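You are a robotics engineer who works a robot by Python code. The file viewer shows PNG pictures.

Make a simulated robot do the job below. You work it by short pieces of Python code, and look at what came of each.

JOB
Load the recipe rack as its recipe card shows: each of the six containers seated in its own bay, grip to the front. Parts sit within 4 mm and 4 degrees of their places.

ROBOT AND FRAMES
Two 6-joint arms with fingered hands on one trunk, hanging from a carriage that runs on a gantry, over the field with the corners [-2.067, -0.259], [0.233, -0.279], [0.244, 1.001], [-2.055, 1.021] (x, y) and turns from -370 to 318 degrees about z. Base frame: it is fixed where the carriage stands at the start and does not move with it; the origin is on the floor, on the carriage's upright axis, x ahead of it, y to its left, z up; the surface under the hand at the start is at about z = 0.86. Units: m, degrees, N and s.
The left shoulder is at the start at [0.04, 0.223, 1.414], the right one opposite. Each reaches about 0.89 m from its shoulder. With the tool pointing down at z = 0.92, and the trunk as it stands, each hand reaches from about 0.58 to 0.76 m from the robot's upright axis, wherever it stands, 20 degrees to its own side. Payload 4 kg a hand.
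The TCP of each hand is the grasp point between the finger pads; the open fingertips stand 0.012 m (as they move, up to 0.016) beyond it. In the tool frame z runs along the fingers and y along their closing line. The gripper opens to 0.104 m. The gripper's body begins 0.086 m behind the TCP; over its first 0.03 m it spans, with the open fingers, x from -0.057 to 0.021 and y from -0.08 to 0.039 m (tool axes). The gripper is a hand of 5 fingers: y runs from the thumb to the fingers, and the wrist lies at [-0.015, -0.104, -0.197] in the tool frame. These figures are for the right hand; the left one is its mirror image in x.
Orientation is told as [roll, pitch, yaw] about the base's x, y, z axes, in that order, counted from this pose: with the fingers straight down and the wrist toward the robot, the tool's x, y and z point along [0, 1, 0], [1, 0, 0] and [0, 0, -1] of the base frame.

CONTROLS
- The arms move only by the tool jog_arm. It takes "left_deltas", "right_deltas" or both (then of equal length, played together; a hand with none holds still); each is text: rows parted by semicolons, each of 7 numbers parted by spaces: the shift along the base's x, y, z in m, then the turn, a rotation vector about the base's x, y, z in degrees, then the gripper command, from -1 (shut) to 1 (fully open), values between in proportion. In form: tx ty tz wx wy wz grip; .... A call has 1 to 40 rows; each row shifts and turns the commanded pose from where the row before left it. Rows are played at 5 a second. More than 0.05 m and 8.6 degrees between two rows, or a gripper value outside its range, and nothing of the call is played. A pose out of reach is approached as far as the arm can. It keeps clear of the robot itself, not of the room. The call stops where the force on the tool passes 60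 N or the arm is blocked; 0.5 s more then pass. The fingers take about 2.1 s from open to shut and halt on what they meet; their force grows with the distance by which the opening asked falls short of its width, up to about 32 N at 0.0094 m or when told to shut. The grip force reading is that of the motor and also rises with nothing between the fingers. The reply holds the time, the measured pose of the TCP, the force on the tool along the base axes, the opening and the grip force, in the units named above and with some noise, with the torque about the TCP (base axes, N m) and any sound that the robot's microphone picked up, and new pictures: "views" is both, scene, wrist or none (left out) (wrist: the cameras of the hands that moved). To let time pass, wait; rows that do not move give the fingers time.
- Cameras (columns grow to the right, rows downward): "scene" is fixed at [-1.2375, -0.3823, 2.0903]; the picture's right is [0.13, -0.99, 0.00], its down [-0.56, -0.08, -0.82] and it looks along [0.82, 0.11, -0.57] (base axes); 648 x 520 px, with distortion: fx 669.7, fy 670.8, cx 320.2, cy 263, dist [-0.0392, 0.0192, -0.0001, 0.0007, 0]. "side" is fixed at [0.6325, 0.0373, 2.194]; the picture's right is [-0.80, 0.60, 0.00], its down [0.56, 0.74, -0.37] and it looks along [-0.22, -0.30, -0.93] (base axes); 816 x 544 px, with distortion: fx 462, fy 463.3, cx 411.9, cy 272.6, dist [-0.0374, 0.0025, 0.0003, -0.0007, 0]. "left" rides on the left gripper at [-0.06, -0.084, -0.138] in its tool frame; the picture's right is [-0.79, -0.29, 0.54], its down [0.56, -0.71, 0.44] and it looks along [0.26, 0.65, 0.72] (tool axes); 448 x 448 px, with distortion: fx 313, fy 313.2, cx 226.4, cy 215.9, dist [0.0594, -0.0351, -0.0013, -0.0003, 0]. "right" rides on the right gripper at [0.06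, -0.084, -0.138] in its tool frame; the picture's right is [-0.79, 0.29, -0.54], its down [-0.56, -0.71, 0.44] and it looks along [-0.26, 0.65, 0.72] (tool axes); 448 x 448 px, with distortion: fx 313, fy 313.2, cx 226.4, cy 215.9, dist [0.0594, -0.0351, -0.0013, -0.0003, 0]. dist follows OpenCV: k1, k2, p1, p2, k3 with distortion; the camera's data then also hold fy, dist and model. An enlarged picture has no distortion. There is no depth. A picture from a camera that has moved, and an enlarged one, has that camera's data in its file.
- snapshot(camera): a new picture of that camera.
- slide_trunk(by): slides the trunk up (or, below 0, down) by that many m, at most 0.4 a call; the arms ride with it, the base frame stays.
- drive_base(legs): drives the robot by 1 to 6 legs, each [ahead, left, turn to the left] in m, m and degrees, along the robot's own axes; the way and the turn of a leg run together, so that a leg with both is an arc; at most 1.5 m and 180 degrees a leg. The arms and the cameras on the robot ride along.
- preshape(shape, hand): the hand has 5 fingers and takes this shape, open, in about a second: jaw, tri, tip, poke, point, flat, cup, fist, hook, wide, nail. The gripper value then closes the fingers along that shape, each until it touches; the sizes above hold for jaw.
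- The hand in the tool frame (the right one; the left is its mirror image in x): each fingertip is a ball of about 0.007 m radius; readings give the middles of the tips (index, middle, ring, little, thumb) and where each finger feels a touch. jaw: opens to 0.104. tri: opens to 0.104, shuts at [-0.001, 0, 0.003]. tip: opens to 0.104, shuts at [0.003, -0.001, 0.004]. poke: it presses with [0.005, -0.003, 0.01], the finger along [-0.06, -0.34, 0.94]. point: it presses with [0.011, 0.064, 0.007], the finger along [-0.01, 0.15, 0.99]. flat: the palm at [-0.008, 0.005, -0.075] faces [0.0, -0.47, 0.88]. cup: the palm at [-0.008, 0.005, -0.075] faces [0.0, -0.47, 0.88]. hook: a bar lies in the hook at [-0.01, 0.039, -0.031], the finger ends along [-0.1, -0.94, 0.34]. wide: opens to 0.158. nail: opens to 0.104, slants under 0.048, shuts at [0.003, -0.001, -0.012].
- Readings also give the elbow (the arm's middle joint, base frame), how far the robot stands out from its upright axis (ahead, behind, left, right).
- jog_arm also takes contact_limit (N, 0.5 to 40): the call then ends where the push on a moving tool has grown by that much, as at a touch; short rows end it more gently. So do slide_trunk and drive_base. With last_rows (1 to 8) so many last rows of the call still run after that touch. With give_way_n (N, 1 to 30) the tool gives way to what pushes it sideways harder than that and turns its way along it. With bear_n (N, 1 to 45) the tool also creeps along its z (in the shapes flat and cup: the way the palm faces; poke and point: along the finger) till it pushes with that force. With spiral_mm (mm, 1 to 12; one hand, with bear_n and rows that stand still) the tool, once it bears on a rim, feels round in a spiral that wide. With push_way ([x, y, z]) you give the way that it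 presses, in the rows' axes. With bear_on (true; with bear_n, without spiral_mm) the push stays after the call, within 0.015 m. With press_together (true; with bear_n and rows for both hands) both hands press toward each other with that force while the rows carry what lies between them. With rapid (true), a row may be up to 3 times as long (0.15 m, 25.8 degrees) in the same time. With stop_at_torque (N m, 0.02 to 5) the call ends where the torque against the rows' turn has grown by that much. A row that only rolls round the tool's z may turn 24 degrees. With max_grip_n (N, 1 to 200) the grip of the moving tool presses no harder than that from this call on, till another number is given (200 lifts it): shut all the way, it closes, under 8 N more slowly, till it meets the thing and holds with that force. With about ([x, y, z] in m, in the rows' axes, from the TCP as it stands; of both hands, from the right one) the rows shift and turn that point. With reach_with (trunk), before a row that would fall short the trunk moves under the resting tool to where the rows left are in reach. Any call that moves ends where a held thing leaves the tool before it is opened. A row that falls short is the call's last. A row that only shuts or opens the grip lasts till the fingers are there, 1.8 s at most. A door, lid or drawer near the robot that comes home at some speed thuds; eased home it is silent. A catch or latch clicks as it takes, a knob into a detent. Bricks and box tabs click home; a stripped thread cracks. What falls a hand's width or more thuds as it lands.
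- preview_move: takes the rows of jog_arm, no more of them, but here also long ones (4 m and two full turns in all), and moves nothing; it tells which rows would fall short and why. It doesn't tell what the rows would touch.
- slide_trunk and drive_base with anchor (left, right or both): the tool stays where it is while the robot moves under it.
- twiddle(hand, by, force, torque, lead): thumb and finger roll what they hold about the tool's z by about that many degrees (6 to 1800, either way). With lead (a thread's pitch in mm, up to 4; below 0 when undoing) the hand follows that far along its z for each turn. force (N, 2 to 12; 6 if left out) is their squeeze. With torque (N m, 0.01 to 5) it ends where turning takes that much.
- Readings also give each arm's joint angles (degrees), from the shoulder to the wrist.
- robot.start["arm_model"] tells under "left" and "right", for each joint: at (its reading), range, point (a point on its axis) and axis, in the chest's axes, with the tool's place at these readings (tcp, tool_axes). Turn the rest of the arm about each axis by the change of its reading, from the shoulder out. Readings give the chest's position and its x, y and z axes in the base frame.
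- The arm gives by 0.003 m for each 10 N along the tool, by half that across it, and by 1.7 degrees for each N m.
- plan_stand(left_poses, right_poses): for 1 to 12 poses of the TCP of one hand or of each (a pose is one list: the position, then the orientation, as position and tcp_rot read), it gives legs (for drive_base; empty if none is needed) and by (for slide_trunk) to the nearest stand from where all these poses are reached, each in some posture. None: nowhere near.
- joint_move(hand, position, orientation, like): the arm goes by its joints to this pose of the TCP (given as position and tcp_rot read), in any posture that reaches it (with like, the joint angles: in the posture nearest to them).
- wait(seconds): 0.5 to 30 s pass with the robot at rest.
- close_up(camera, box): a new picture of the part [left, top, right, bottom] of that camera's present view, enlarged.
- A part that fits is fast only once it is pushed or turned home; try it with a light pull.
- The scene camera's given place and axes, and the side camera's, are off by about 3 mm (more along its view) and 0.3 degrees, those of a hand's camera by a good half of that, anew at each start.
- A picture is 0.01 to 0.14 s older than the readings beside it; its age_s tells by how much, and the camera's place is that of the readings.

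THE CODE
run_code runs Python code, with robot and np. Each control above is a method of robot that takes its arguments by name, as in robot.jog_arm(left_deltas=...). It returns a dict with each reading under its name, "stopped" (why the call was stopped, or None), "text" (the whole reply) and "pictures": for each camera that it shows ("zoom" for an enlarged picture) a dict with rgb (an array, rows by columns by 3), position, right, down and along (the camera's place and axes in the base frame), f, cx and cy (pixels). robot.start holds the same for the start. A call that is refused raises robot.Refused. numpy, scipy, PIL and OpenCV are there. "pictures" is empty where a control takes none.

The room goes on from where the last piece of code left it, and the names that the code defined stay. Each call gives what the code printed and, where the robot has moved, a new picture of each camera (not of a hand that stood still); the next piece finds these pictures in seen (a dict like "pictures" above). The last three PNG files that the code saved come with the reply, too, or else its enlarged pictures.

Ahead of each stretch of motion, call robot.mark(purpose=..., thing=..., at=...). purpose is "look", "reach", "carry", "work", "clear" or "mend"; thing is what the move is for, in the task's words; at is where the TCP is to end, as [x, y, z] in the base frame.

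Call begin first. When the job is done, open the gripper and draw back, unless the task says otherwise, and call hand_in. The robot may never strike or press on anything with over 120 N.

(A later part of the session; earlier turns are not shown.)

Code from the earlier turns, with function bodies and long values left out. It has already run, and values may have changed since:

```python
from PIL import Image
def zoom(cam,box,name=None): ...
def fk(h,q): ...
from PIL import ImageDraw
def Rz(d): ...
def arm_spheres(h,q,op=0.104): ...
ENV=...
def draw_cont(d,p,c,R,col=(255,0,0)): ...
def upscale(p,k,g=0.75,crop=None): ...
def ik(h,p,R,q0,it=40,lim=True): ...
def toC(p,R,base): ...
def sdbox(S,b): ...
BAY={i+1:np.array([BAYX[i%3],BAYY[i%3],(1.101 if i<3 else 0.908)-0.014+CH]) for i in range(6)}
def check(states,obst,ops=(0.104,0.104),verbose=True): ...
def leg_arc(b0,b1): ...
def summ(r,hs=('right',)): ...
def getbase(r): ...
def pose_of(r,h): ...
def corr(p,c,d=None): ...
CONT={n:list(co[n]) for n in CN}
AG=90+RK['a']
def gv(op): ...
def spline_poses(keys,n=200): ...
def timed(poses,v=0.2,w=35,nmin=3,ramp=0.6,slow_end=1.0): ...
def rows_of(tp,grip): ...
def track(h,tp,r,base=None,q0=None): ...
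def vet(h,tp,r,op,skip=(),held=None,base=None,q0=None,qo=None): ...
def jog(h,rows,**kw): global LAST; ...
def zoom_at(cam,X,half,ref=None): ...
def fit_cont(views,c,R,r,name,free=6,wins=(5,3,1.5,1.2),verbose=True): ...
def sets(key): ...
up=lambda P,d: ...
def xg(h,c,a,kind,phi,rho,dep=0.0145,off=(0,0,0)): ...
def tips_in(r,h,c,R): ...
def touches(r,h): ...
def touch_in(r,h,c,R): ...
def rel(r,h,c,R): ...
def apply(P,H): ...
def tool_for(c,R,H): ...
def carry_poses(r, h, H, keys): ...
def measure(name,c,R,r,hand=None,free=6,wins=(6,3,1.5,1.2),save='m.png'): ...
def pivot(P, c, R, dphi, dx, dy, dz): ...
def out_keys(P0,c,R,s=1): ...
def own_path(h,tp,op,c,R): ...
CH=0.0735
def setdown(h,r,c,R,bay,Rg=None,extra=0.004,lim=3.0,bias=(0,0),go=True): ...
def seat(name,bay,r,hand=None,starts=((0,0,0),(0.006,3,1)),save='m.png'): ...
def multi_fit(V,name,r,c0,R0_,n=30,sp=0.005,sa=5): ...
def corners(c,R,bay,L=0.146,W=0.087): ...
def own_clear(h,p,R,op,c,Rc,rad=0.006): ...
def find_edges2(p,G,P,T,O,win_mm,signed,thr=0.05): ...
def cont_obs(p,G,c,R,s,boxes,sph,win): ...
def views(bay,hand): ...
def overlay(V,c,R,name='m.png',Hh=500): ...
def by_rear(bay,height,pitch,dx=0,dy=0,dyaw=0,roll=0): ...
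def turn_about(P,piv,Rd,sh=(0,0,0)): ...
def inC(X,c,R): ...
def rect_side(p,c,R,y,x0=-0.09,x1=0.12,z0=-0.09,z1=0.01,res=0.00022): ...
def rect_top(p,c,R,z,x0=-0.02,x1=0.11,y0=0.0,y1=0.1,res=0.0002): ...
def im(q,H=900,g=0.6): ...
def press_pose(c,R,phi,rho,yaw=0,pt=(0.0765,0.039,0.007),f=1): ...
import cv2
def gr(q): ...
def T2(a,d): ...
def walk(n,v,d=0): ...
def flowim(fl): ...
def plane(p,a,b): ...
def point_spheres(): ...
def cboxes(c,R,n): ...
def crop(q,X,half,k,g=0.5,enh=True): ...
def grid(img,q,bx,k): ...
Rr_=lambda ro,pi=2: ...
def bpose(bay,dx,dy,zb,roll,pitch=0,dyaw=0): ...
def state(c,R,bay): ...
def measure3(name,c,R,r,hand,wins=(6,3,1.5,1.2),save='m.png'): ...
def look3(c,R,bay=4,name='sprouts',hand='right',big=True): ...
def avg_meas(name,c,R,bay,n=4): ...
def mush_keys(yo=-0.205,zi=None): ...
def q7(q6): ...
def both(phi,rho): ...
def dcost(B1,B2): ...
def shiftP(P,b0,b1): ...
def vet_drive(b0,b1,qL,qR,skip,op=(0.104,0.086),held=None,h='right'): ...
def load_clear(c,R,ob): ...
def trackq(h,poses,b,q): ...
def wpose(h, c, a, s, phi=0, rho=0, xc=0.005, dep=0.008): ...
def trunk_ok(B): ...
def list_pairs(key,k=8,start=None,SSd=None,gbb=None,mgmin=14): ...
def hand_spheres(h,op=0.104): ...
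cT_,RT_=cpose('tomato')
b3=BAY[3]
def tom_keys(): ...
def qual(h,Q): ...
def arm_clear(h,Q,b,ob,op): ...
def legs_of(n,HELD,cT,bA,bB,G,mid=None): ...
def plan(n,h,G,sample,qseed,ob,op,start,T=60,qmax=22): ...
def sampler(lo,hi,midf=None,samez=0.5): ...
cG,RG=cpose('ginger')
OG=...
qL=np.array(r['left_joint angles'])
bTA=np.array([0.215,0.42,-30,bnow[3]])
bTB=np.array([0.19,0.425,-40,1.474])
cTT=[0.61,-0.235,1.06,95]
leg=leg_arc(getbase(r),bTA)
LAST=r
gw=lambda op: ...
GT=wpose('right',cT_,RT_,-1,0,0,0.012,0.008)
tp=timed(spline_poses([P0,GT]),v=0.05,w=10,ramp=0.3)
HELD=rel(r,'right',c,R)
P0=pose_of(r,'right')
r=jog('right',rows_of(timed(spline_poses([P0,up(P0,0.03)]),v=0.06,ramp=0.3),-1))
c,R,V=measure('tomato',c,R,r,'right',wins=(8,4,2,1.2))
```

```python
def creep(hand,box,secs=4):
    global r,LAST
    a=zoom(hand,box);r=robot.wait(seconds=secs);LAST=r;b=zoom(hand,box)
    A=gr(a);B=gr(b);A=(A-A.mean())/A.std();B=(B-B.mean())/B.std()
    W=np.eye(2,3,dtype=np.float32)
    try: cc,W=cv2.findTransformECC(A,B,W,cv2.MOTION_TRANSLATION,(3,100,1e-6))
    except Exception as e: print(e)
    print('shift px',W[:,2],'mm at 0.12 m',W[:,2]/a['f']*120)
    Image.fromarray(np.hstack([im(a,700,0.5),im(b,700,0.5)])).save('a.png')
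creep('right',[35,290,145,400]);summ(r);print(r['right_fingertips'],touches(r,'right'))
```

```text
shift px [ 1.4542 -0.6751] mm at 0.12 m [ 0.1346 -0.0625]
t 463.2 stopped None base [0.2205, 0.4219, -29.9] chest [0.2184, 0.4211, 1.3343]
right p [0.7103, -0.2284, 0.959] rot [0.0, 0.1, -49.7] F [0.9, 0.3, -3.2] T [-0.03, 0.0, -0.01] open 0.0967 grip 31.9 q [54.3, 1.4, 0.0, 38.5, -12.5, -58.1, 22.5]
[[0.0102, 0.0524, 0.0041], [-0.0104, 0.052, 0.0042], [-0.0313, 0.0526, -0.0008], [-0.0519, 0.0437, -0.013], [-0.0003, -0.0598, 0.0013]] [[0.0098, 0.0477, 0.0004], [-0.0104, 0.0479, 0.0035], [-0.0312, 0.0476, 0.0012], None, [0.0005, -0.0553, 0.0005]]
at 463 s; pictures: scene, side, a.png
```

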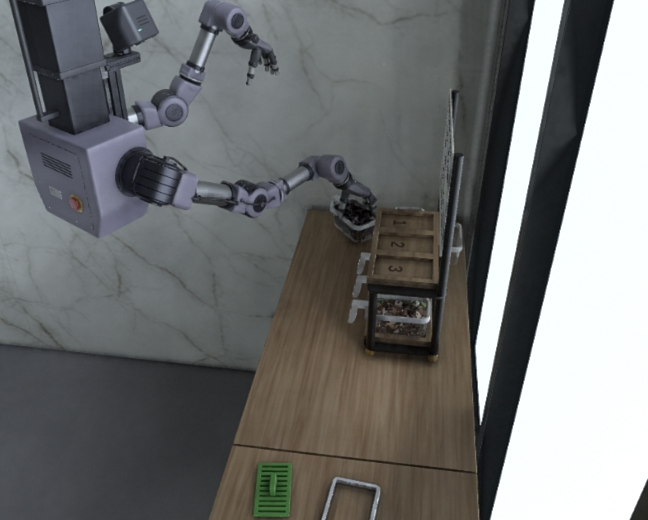

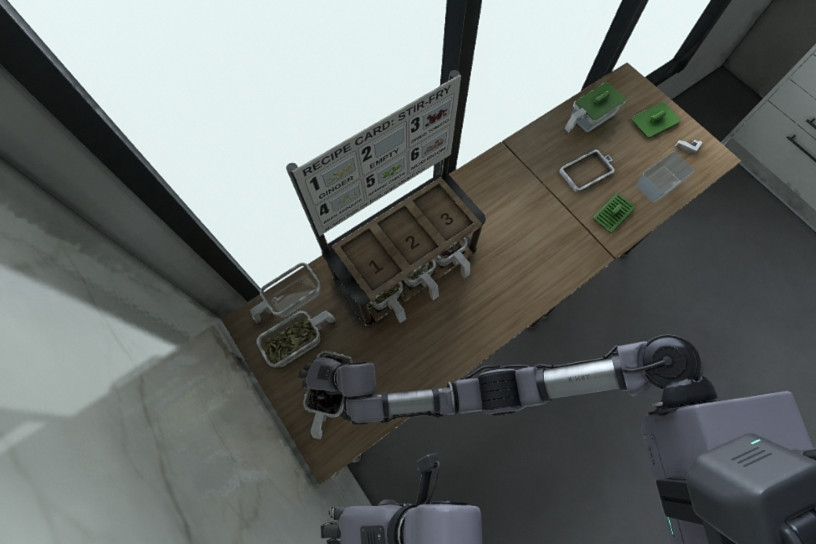

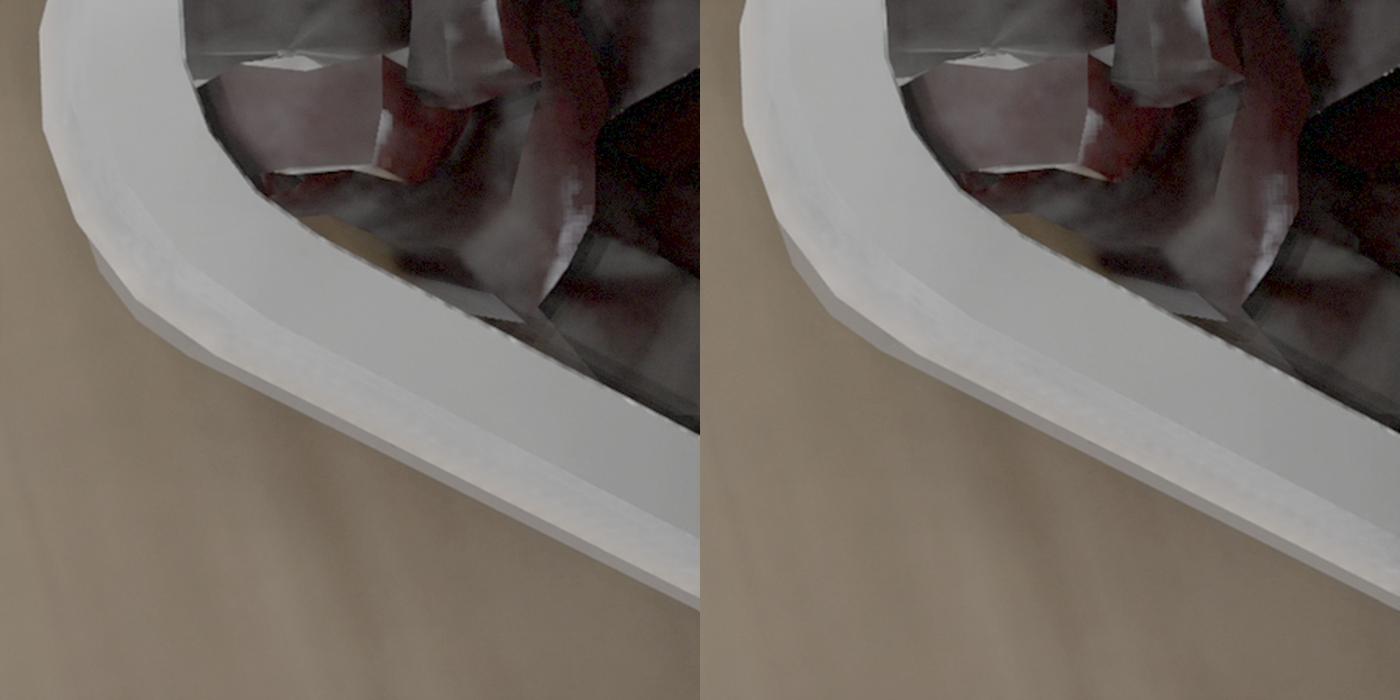

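```python
HELD=rel(r,'right',c,R);P0=pose_of(r,'right')
tp3=timed(spline_poses([P0,tool_for([c[0]-0.012,c[1],c[2]+0.03],Rz(47),HELD),tool_for(cTT[:3],Rz(cTT[3]),HELD)]),v=0.13,w=26)
Q3=vet('right',tp3,r,0.105,('tomato',),held=HELD)
r=jog('right',rows_of(tp3,-1));print(touches(r,'right'))
tt=touches(r,'right')
if not r['stopped'] and tt[4] is not None and tt[4][2]<0.0035:
    r=robot.slide_trunk(by=0.145);LAST=r;summ(r);print(touches(r,'right'))
    bTB[3]=getbase(r)[3]
    leg=vet_drive(getbase(r),bTB,qL,np.array(r['right_joint angles']),('tomato',),op=(0.104,0.105),held=HELD)
    c,R=apply(pose_of(r,'right'),HELD)
    c,R,V=measure('tomato',c,R,r,'right',wins=(8,4,2,1.2));print(np.round(tips_in(r,'right',c,R),4))
```

```text
rows 14 ikerr 0.0000 maxstep 6 qend [ 49.  18.  72.  36. -92. -35.] {'right hand': (0.058, 'ginger0', 0), 'right arm': (0.1, 'upp', 14), 'right trunk': (0.154, '', 4), 'right jm': (22.538, '', 14), 'arm-arm': (0.209, '', 0)}
  load {'table': (0.027, 0)}
t 466.5 stopped None base [0.2205, 0.4219, -29.9] chest [0.2184, 0.4211, 1.3343]
right p [0.6134, -0.2232, 1.0576] rot [-1.0, 1.8, 5.1] F [0.0, -0.9, -3.6] T [0.01, -0.05, -0.01] open 0.0969 grip 32.5 q [49.0, 18.4, 0.0, 71.7, 35.7, -92.7, -35.0]
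[[0.0096, 0.0482, 0.0001], [-0.0095, 0.0485, 0.0041], [-0.0299, 0.0486, 0.0016], None, [0.001, -0.0551, 0.001]]
t 468.9 stopped None base [0.2205, 0.4219, -29.9] chest [0.2177, 0.4199, 1.4801]
right p [0.6133, -0.2235, 1.2023] rot [-1.0, 1.8, 5.0] F [0.7, -0.2, -2.5] T [-0.02, 0.01, 0.05] open 0.0957 grip 32.5 q [49.0, 18.3, 0.0, 71.6, 35.6, -92.6, -35.0]
[[0.01, 0.0474, 0.0009], [-0.0103, 0.0469, 0.0044], [-0.0296, 0.0467, 0.0009], None, [-0.0007, -0.0563, 0.0009]]
drive [ -0.026  -0.012 -10.356] {'left hand': (0.067, 'wall', 0), 'left arm': (0.12, 'wall', 0), 'right hand': (0.093, 'upp', 14), 'right arm': (0.135, 'card', 14), 'arm-arm': (0.267, '', 0), 'body': (0.478, 'wall', 0)}
  load {'upp': (0.032, 14), 'p2': (0.053, 14), 'uppp': (0.053, 14)}
tomato c [ 0.6098 -0.234   1.2022] roll,pitch(+=nose up),heading [-0.6  -1.04 94.96] n [50, 86] med [0.1, 0.3]
[[ 0.02   -0.0549 -0.0065]
 [-0.0003 -0.0562 -0.0062]
 [-0.0198 -0.0563 -0.0025]
 [-0.0412 -0.0487  0.0128]
 [ 0.0102  0.0561  0.0012]]
at 469 s; pictures: scene, right, left, side, m.png
```

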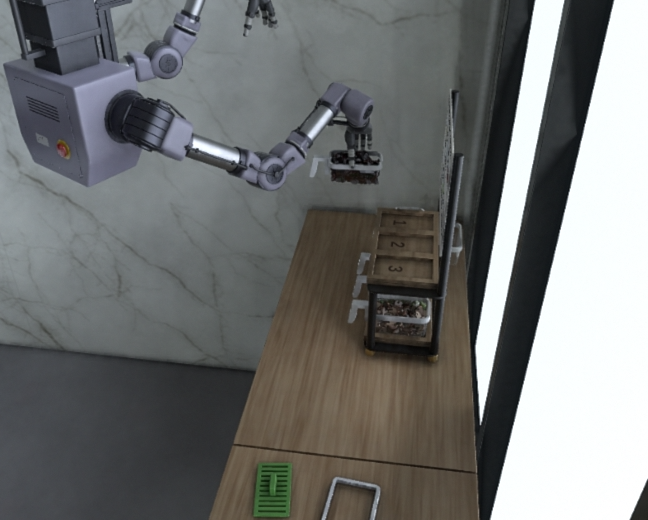

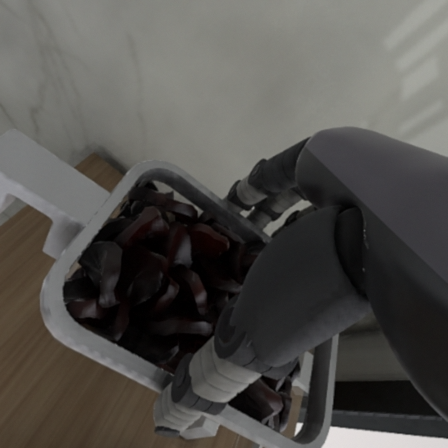

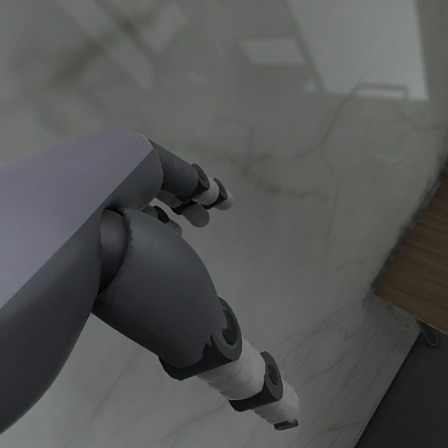

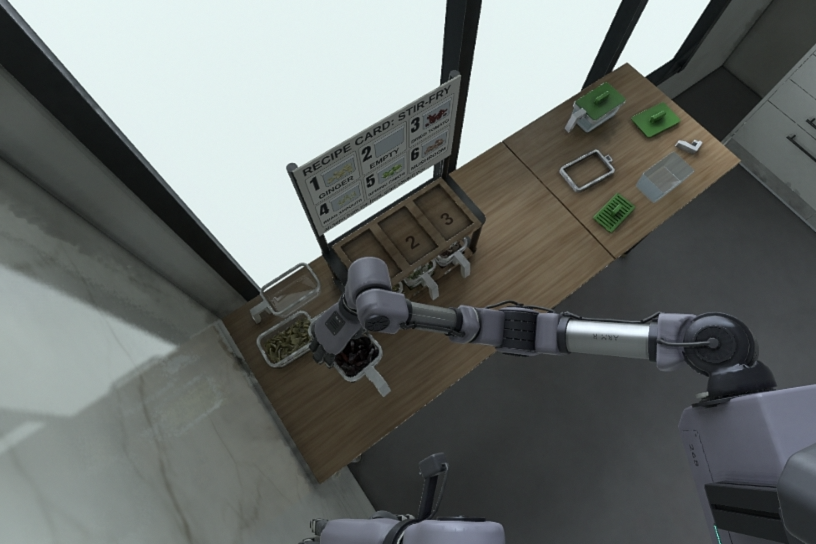

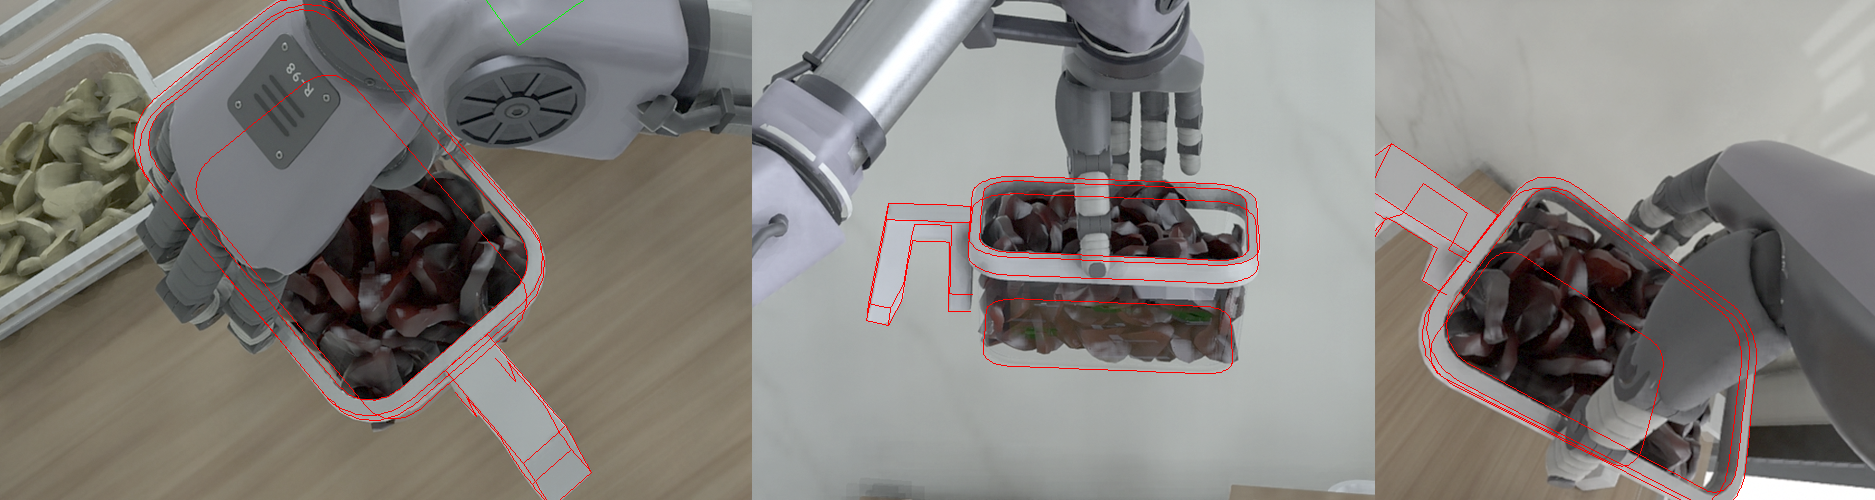

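```python
import inspect
HELD=rel(r,'right',c,R)
qL=np.array(r['left_joint angles']);qR=np.array(r['right_joint angles'])
leg=vet_drive(getbase(r),bTB,qL,qR,('tomato',),op=(0.104,0.11),held=HELD)
print(BAY)
b3=BAY[3];Rg=Rz(AG)
P0=shiftP(pose_of(r,'right'),getbase(r),bTB)
keys=[P0,tool_for(b3+[0,0.012,0.06],Rg,HELD),tool_for(b3+[0,0.008,0.025],Rg,HELD)]
tp=timed(spline_poses(keys),v=0.12,w=25)
print(apply(P0,HELD)[0])
Q=vet('right',tp,r,0.11,('tomato',),HELD,base=bTB)
```

```text
drive [ -0.026  -0.012 -10.356] {'left hand': (0.067, 'wall', 0), 'left arm': (0.121, 'wall', 0), 'right hand': (0.096, 'upp', 14), 'right arm': (0.135, 'card', 14), 'arm-arm': (0.266, '', 0), 'body': (0.478, 'wall', 0)}
  load {'uppp': (0.048, 4), 'upp': (0.027, 7), 'p2': (0.048, 4)}
{1: array([ 0.4343, -0.4009,  1.162 ]), 2: array([ 0.3175, -0.3997,  1.162 ]), 3: array([ 0.2008, -0.3985,  1.162 ]), 4: array([ 0.4343, -0.4009,  0.9702]), 5: array([ 0.3175, -0.3997,  0.9702]), 6: array([ 0.2008, -0.3985,  0.9702])}
[ 0.4582 -0.2888  1.2022]
rows 17 ikerr 0.0000 maxstep 6 qend [ 40.  51.  63.  68. -90. -57.] {'right hand': (0.038, 'card', 17), 'right arm': (0.031, 'card', 16), 'right trunk': (0.182, '', 0), 'right jm': (20.002, '', 6), 'arm-arm': (0.268, '', 0)}
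  load {'upp': (0.012, 17), 'card': (0.01, 17)}
at 469 s; pictures: none, as the robot has not moved
```

```python
robot.mark(purpose='carry',thing='dried tomato container',at=[float(x) for x in tool_for(BAY[3],Rz(AG),HELD)[0]])
r=robot.drive_base(legs=[leg]);LAST=r;summ(r);print(touches(r,'right'))
P0=pose_of(r,'right')
keys=[P0,tool_for(b3+[0,0.014,0.055],Rg,HELD),tool_for(b3+[0,0.010,0.027],Rg,HELD)]
tp=timed(spline_poses(keys),v=0.12,w=25)
Q=vet('right',tp,r,0.11,('tomato',),HELD)
t=touches(r,'right')
ok=(r['stopped'] is None) and t[4] is not None and t[4][2]<0.0035
print(ok)
if ok:
    r=jog('right',rows_of(tp,-1));print(touches(r,'right'))
    c,R=apply(pose_of(r,'right'),HELD);state(c,R,3)
    c,R,V=measure('tomato',c,R,r,'right');state(c,R,3)
```

```text
t 470.6 stopped None base [0.1936, 0.4247, -39.8] chest [0.1909, 0.4266, 1.4787]
right p [0.4633, -0.2789, 1.2021] rot [-1.0, 1.7, -5.4] F [-0.6, 0.0, -2.9] T [0.02, -0.06, 0.04] open 0.0958 grip 32.0 q [49.0, 18.3, 0.0, 71.6, 35.7, -92.7, -35.0]
[[0.0092, 0.0474, 0.0009], [-0.0097, 0.0481, 0.0056], [-0.0299, 0.0461, 0.001], None, [-0.0001, -0.056, 0.0004]]
rows 16 ikerr 0.0000 maxstep 4 qend [ 40.  51.  63.  69. -91. -56.] {'right hand': (0.04, 'card', 16), 'right arm': (0.033, 'card', 15), 'right trunk': (0.183, '', 0), 'right jm': (20.21, '', 5), 'arm-arm': (0.271, '', 0)}
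  load {'upp': (0.014, 16), 'card': (0.012, 16)}
True
t 476.1 stopped None base [0.1935, 0.4247, -39.8] chest [0.1909, 0.4267, 1.4787]
right p [0.2049, -0.3788, 1.1905] rot [-2.2, 2.7, -0.8] F [-0.8, 0.0, -3.7] T [-0.01, -0.04, 0.0] open 0.0963 grip 32.1 q [39.5, 51.1, 0.0, 63.7, 68.5, -90.6, -56.1]
[[0.0101, 0.0472, 0.0015], [-0.0099, 0.0474, 0.0049], [-0.0305, 0.0468, 0.0008], None, [0.0005, -0.0563, 0.0011]]
  bottom dx,dy,zb [-0.8  9.4 28.7] roll 0.3 pitch 0.2 dyaw -0.2
tomato c [ 0.2022 -0.3885  1.1903] roll,pitch(+=nose up),heading [ 0.23 -0.76 89.1 ] n [100, 90] med [0.17, 0.25]
  bottom dx,dy,zb [ 1.2 11.  28.3] roll 0.2 pitch -0.8 dyaw -0.3
at 478 s; pictures: scene, right, left, side, m.png
```

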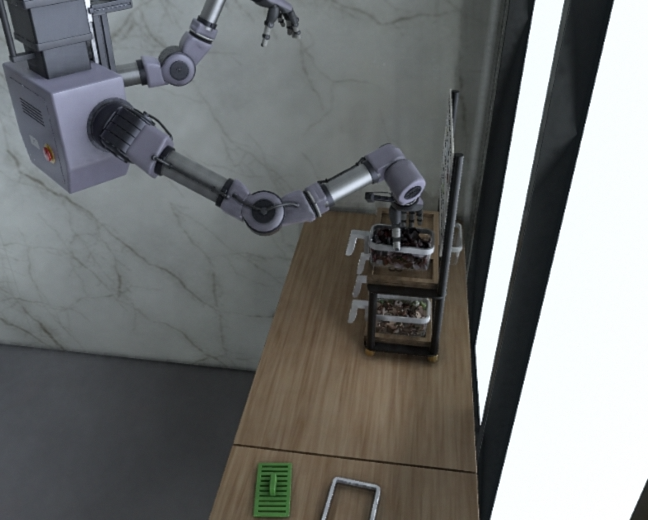

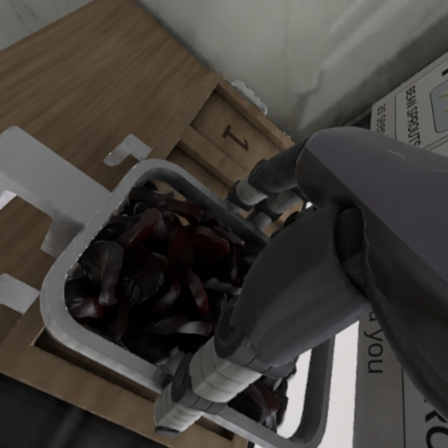

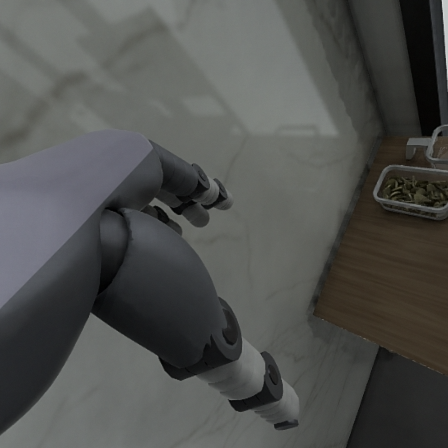

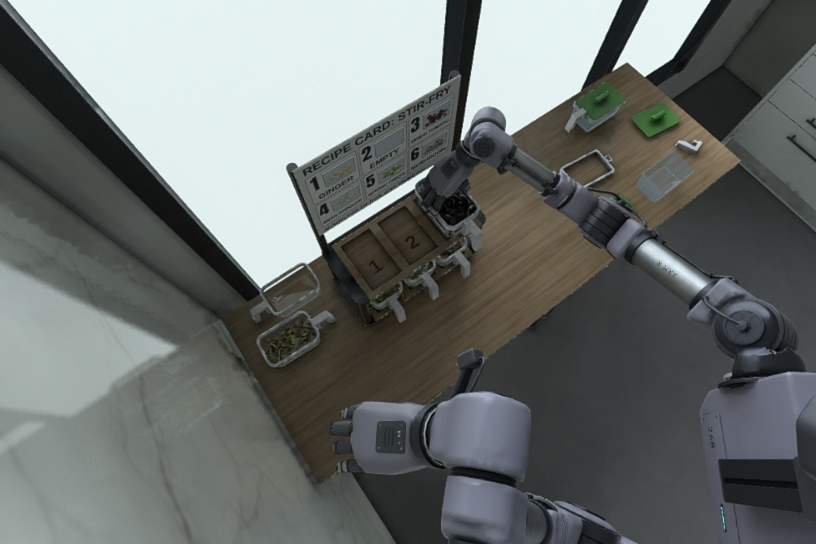

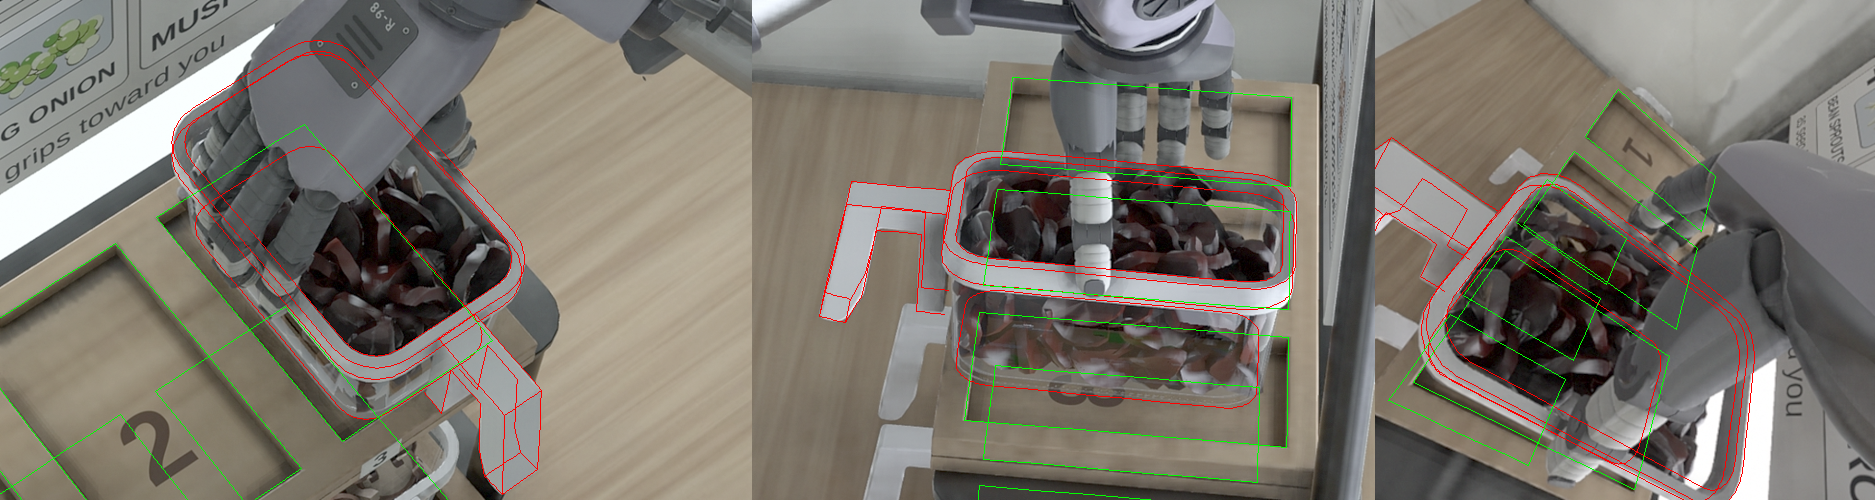

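```python
V,c2,R2=avg_meas('tomato',c,R,3,n=3)
V=[zoom_at('side',c+R@[0.02,0,-0.03],48),zoom_at('scene',c+R@[0.0,0,-0.03],45)]
c3,R3=fit_cont(V,c,R,r,'tomato',6,(6,3,2,1.5));state(c3,R3,3)
overlay(V,c3,R3,'m.png')
Image.fromarray(V[1]['rgb']).save('s.png')
```

```text
bottom dx,dy,zb [ 1.1 11.4 28.1] roll 0.3 pitch -1.1 dyaw -0.4
  bottom dx,dy,zb [ 1.  12.7 28.3] roll 0.3 pitch -1.8 dyaw -0.7
  bottom dx,dy,zb [ 1.2 11.8 28.5] roll 0.3 pitch -1.2 dyaw -0.6
mean [ 1.07 11.98 28.31  0.3  -1.36 88.84]
tomato c [ 0.2021 -0.3884  1.1902] roll,pitch(+=nose up),heading [ 0.07 -0.71 88.92] n [84, 87] med [0.21, 0.28]
  bottom dx,dy,zb [ 1.3 11.  28.2] roll 0.1 pitch -0.7 dyaw -0.5
at 486 s; pictures: m.png, s.png
```

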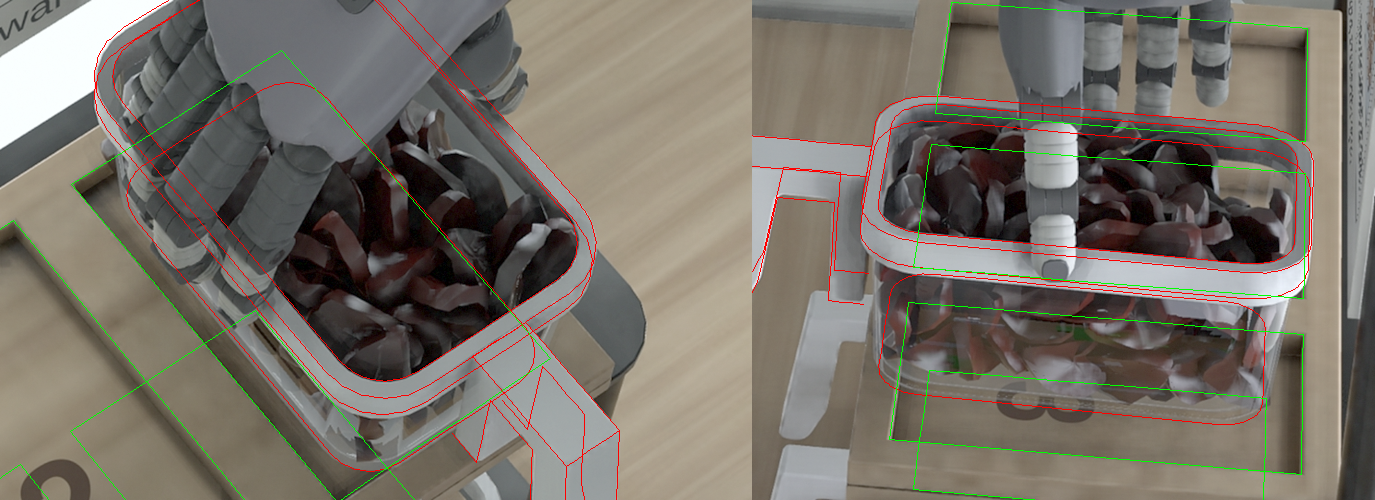

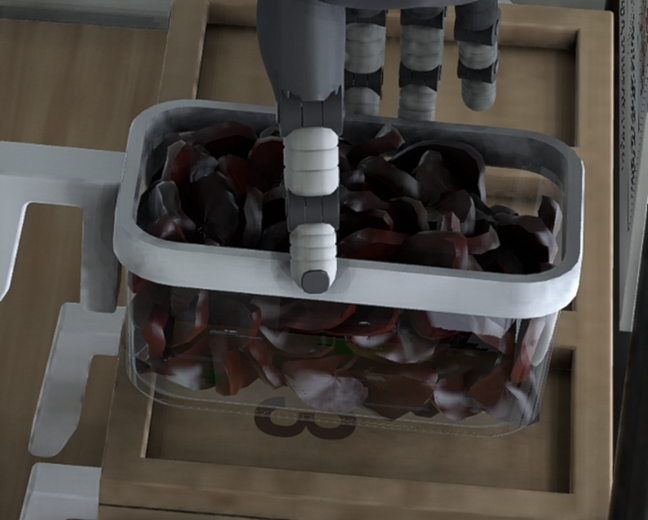

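```python
c,R=c3,R3
HELD=rel(r,'right',c,R);P0=pose_of(r,'right')
def bT(dx,dy,zb): 
    cc,RR=bpose(3,dx,dy,zb,0);return tool_for(cc,RR,HELD)
tp=timed(spline_poses([P0,bT(0,0.002,0.021),bT(0,0,0.016),bT(0,0,-0.002)]),v=0.022,w=8,ramp=0.2)
r=jog('right',rows_of(tp,-1),contact_limit=3.5);print(touches(r,'right'))
c,R=apply(pose_of(r,'right'),HELD);state(c,R,3)
c,R,V=measure('tomato',c,R,r,'right');state(c,R,3)
```

```text
t 490.7 stopped stopped in row 9 (right hand): the force on the tool changed by as much as was asked; the commanded pose now lies on the row's line, as far along as the tool got base [0.1935, 0.4247, -39.8] chest [0.1909, 0.4266, 1.4787]
right p [0.2044, -0.3877, 1.1635] rot [-2.7, 2.5, 0.0] F [0.6, -0.2, -1.8] T [-0.03, -0.02, 0.01] open 0.0962 grip 32.6 q [41.9, 48.7, 0.0, 56.6, 65.7, -88.8, -62.3]
[[0.0103, 0.047, 0.0019], [-0.01, 0.0462, 0.0051], [-0.0297, 0.0466, 0.002], None, [-0.0001, -0.0558, 0.0018]]
  bottom dx,dy,zb [1.2 1.4 1.3] roll -0.1 pitch -0.2 dyaw 0.3
tomato c [ 0.2011 -0.3985  1.1638] roll,pitch(+=nose up),heading [-0.12  0.03 89.97] n [97, 88] med [0.18, 0.23]
  bottom dx,dy,zb [ 0.4 -0.1  1.8] roll -0.1 pitch 0.0 dyaw 0.6
at 493 s; pictures: scene, right, side, m.png
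```

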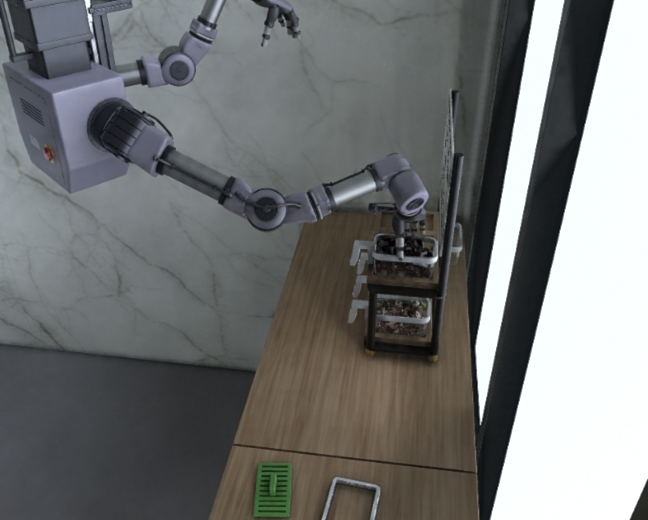

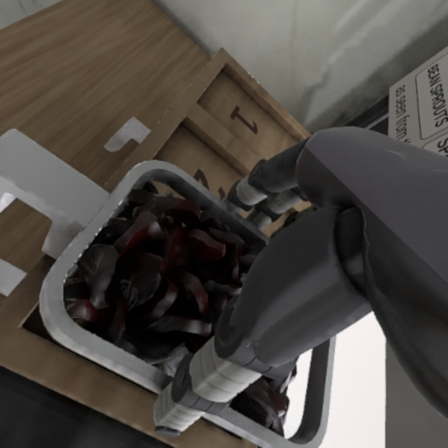

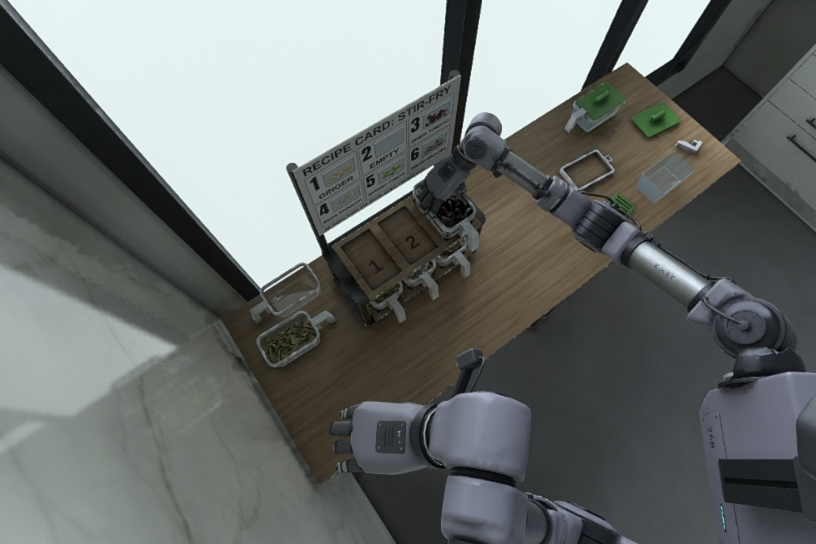

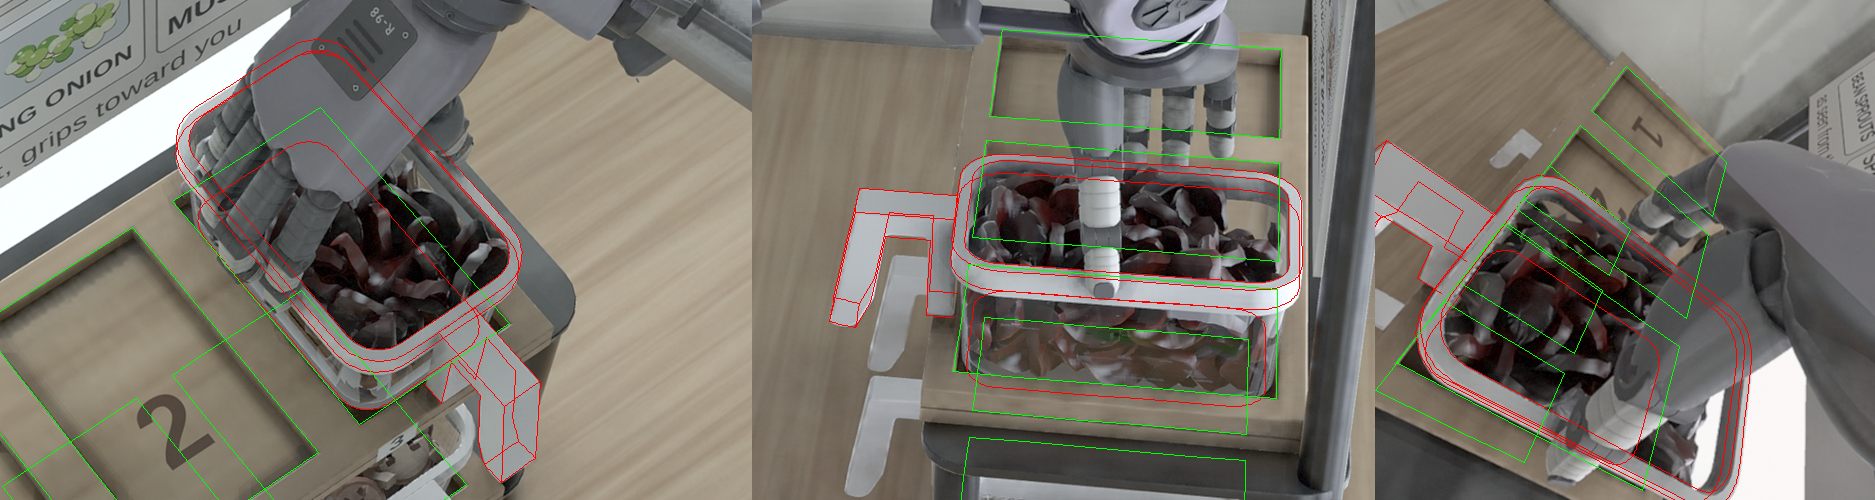

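```python
CONT['tomato']=[c[0],c[1],89.9,1.162];print(CONT);print(ENV.keys())
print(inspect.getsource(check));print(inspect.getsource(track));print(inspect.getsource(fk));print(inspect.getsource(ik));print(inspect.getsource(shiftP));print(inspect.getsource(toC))
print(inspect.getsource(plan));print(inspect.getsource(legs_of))
print(OG if len(str(OG))<3000 else str(OG)[:3000])
```

```text
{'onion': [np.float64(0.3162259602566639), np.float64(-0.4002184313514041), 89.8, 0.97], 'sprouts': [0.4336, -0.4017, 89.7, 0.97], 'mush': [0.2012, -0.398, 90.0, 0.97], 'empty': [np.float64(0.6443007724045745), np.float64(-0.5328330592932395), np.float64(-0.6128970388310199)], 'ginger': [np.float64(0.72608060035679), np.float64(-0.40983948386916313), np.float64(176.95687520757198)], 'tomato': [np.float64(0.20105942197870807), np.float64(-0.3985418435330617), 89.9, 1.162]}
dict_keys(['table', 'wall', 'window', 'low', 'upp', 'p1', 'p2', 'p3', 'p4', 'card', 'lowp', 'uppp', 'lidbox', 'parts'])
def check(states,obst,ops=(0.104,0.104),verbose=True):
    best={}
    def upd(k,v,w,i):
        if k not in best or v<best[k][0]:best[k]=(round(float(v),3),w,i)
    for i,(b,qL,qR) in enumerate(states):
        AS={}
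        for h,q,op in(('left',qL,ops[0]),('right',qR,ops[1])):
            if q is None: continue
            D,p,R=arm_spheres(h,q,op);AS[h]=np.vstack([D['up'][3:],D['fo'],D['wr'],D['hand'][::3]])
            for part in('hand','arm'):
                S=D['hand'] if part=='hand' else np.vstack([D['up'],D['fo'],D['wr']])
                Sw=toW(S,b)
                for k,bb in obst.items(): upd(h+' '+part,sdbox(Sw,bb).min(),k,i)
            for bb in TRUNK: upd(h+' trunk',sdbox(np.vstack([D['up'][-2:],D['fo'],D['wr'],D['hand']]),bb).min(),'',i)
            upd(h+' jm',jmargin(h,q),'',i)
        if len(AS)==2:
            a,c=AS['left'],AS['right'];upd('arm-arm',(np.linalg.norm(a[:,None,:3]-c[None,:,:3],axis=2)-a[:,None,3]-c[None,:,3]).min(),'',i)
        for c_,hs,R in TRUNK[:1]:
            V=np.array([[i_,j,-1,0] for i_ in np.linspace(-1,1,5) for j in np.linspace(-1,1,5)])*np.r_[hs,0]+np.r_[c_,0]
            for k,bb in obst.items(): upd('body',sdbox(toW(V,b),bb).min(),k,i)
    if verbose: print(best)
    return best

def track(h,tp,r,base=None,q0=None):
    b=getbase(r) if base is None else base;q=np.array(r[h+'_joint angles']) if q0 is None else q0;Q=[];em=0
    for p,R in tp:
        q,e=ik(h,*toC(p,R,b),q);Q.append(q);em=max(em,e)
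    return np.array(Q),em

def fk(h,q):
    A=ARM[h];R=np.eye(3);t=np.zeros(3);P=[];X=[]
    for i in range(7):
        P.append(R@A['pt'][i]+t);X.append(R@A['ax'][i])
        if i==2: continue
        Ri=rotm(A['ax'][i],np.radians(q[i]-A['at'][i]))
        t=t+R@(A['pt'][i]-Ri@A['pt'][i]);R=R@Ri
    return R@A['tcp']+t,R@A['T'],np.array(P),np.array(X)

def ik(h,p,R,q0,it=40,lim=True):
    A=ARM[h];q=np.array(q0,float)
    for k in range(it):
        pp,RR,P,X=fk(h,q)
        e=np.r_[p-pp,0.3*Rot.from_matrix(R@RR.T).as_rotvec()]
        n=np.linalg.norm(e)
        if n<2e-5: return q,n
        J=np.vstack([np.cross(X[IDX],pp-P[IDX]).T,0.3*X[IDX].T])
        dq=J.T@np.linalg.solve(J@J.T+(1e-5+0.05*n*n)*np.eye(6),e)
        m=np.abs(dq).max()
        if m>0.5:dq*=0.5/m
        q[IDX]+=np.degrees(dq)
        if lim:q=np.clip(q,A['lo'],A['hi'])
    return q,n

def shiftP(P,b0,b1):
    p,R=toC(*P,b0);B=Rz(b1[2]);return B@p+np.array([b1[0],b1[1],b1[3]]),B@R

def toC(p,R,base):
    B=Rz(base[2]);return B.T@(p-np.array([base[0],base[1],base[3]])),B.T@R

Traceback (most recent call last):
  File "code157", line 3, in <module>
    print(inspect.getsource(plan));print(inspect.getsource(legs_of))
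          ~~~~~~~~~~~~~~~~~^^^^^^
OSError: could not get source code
at 493 s; pictures: none, as the robot has not moved
```

```python
V=[zoom_at('side',np.array([0.70,-0.46,0.92]),68)]
cE=np.array([.6443,-.5328,0.934]);RE=Rz(-0.6)
qq,I=upscale(V[0],1.6,g=0.6);d=ImageDraw.Draw(I);draw_cont(d,qq,cG,RG);draw_cont(d,qq,cE,RE);I.save('m.png')
Image.fromarray(V[0]['rgb']).save('s.png')
```

```text
at 496 s; pictures: m.png, s.png
```

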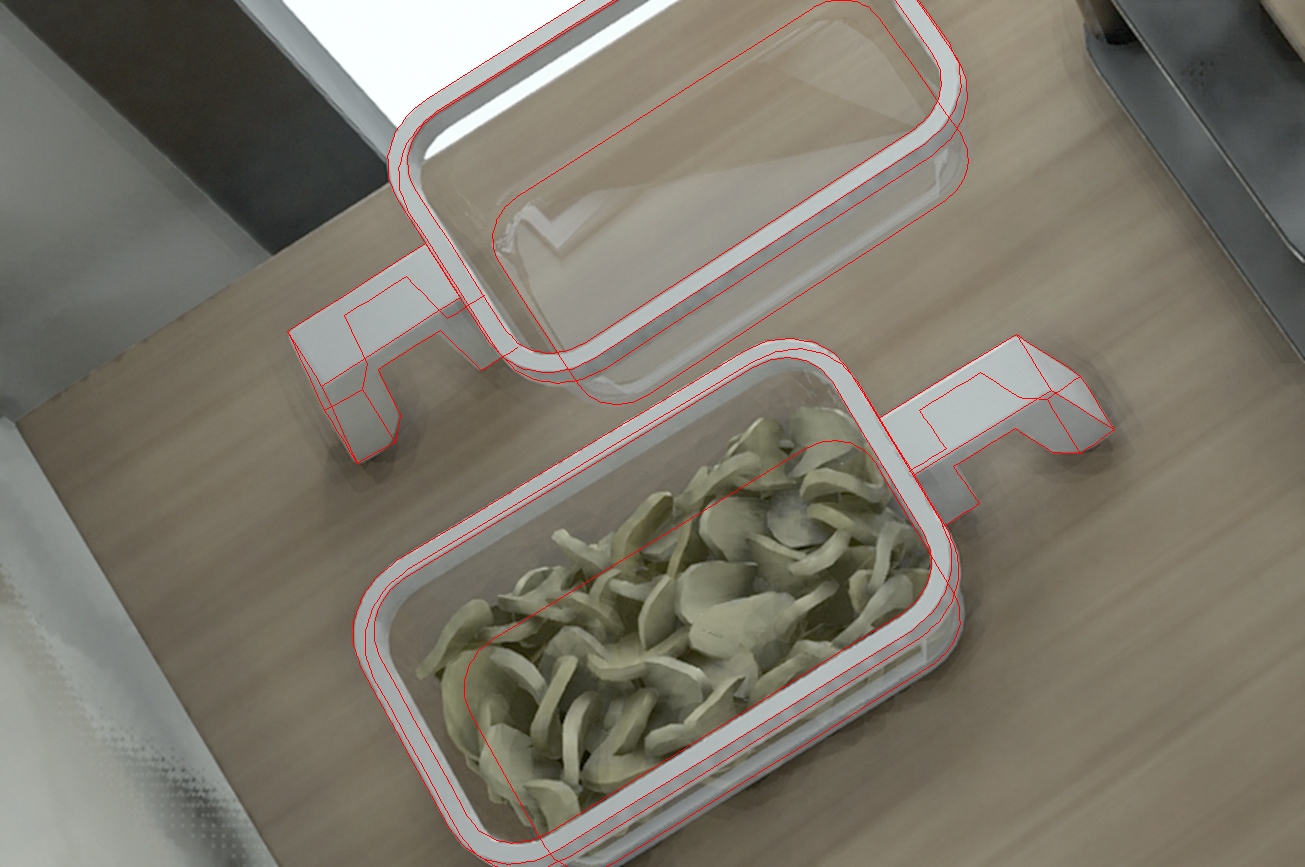

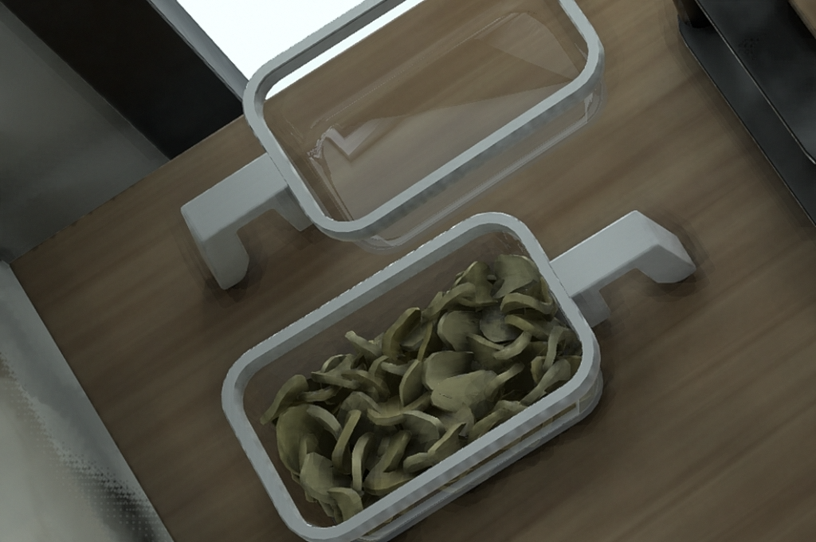

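```python
def sd_cont(S,c,R):
    # distance of spheres to a rounded container with its grip
    X=(S[:,:3]-c)@R;q=np.abs(X[:,:2])-[0.081-0.024,0.0515-0.024];d2=np.linalg.norm(np.maximum(q,0),axis=1)+np.minimum(q.max(1),0)-0.024
    dz=np.abs(X[:,2]+CH/2)-CH/2;d=np.hypot(np.maximum(d2,0),np.maximum(dz,0))+np.minimum(np.maximum(d2,dz),0)
    qh=np.abs(X-[0.11,0,-0.033])-[0.03,0.0105,0.033];dh=np.linalg.norm(np.maximum(qh,0),axis=1)+np.minimum(qh.max(1),0)
    return np.minimum(d,dh)-S[:,3]
def hs_at(h,P,op):
    S=hand_spheres(h,op).copy();S[:,:3]=S[:,:3]@P[1].T+P[0];return S
for xc in(-0.005,0.0,0.005):
  for op in(0.118,0.124):
    G=wpose('left',cG,RG,1,1,6,xc,0.0115);S=hs_at('left',G,op)
    print(xc,op,'own %.4f'%sd_cont(S,cG,RG).min(),'empty %.4f'%sd_cont(S,cE,RE).min())
GG=wpose('left',cG,RG,1,1,6,0.0,0.0115)
bA=np.array([.14,.055,-90,1.53])
qg,e=ik('left',*toC(*GG,bA),[5,36,0,62,52,-35,-30]);print(np.round(qg),e)
for up_ in(0.1,0.15,0.2,0.25):
    PP=(GG[0]+[-0.0,0.0,up_],GG[1]);qp,e=ik('left',*toC(*PP,bA),qg);print(up_,np.round(qp),e)
    qL=np.array(r['left_joint angles']);ext=[]
    for u in np.linspace(0,1,30):
        D,p,_=arm_spheres('left',qL*(1-u)+qp*u);S=np.vstack(list(D.values()));ext.append([(S[:,0]+S[:,3]).max(),(S[:,1]+S[:,3]).max(),(S[:,2]-S[:,3]).min(),*p])
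    ext=np.array(ext);print('  ahead %.2f left %.2f low %.2f'%(ext[:,0].max(),ext[:,1].max(),ext[:,2].min()))
    p0,p1=ext[0,3:],ext[-1,3:];dv=(p1-p0)/np.linalg.norm(p1-p0);w=ext[:,3:]-p0;print('  off line',np.linalg.norm(w-np.outer(w@dv,dv),axis=1).max(),p0,p1)
```

```text
-0.005 0.118 own 0.0009 empty 0.0002
-0.005 0.124 own 0.0037 empty -0.0019
0.0 0.118 own 0.0009 empty -0.0013
0.0 0.124 own 0.0037 empty -0.0032
0.005 0.118 own 0.0009 empty -0.0020
0.005 0.124 own 0.0037 empty -0.0038
[ 10.  35.   0.  56.  52. -36. -34.] 8.256198391332822e-06
0.1 [ -1.  45.   0.  80.  47. -44. -13.] 4.7766424957231674e-09
  ahead 0.85 left 0.65 low -0.52
  off line 0.30889551898612505 [ 0.6206 -0.0476  0.0633] [ 0.4648  0.5858 -0.5045]
0.15 [ -5.  52.   0.  89.  49. -46.  -5.] 9.355423641635995e-08
  ahead 0.84 left 0.65 low -0.47
  off line 0.3081370947402277 [ 0.6206 -0.0476  0.0633] [ 0.4648  0.5858 -0.4545]
0.2 [ -9.  61.   0.  96.  52. -46.   4.] 5.86650216022306e-06
  ahead 0.84 left 0.65 low -0.42
  off line 0.304710990658086 [ 0.6206 -0.0476  0.0633] [ 0.4648  0.5858 -0.4045]
0.25 [-17.  76.   0. 101.  57. -40.  15.] 4.141801263714894e-07
  ahead 0.83 left 0.66 low -0.37
  off line 0.2910078734650979 [ 0.6206 -0.0476  0.0633] [ 0.4648  0.5858 -0.3545]
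at 496 s; pictures: none, as the robot has not moved
```

```python
res=[]
for xc in(-0.005,-0.01,-0.014):
  best=None
  for op in(0.122,0.126):
    for by in np.arange(-0.004,0.0041,0.001):
      for phi in(0,2):
        G=wpose('left',cG,RG,1,phi,6,xc,0.0115);G=(G[0]+RG@[0,by,0],G[1]);S=hs_at('left',G,op)
        a,b=sd_cont(S,cG,RG).min(),sd_cont(S,cE,RE).min()
        if best is None or min(a,b)>best[0]: best=(min(a,b),op,by,phi,a,b)
  print(xc,np.round(best,4))
  G=wpose('left',BAY[1],Rz(AG),1,1,6,xc,0.0115)
  for op in(0.105,0.126):
    S=hs_at('left',G,op);print('   card',sdbox(S,ENV['card']).min(),{k:round(float(sdbox(S,b).min()),3) for k,b in ENV.items() if k in('p1','p2','p3','p4','uppp')})
```

```text
-0.005 [ 0.0029  0.122  -0.004   2.      0.0041  0.0029]
   card 0.01705928505967995 {'p1': 0.248, 'p2': 0.088, 'p3': 0.232, 'p4': 0.042, 'uppp': 0.062}
   card 0.01759032812194867 {'p1': 0.241, 'p2': 0.092, 'p3': 0.224, 'p4': 0.042, 'uppp': 0.068}
-0.01 [ 0.0041  0.122  -0.004   2.      0.0041  0.0048]
   card 0.012059891804987503 {'p1': 0.249, 'p2': 0.091, 'p3': 0.231, 'p4': 0.037, 'uppp': 0.062}
   card 0.012590328121948664 {'p1': 0.242, 'p2': 0.095, 'p3': 0.223, 'p4': 0.037, 'uppp': 0.068}
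-0.014 [ 0.0056  0.126  -0.004   2.      0.0062  0.0056]
   card 0.008059891804987517 {'p1': 0.25, 'p2': 0.094, 'p3': 0.23, 'p4': 0.033, 'uppp': 0.062}
   card 0.008590328121948678 {'p1': 0.243, 'p2': 0.098, 'p3': 0.222, 'p4': 0.033, 'uppp': 0.068}
at 496 s; pictures: none, as the robot has not moved
```

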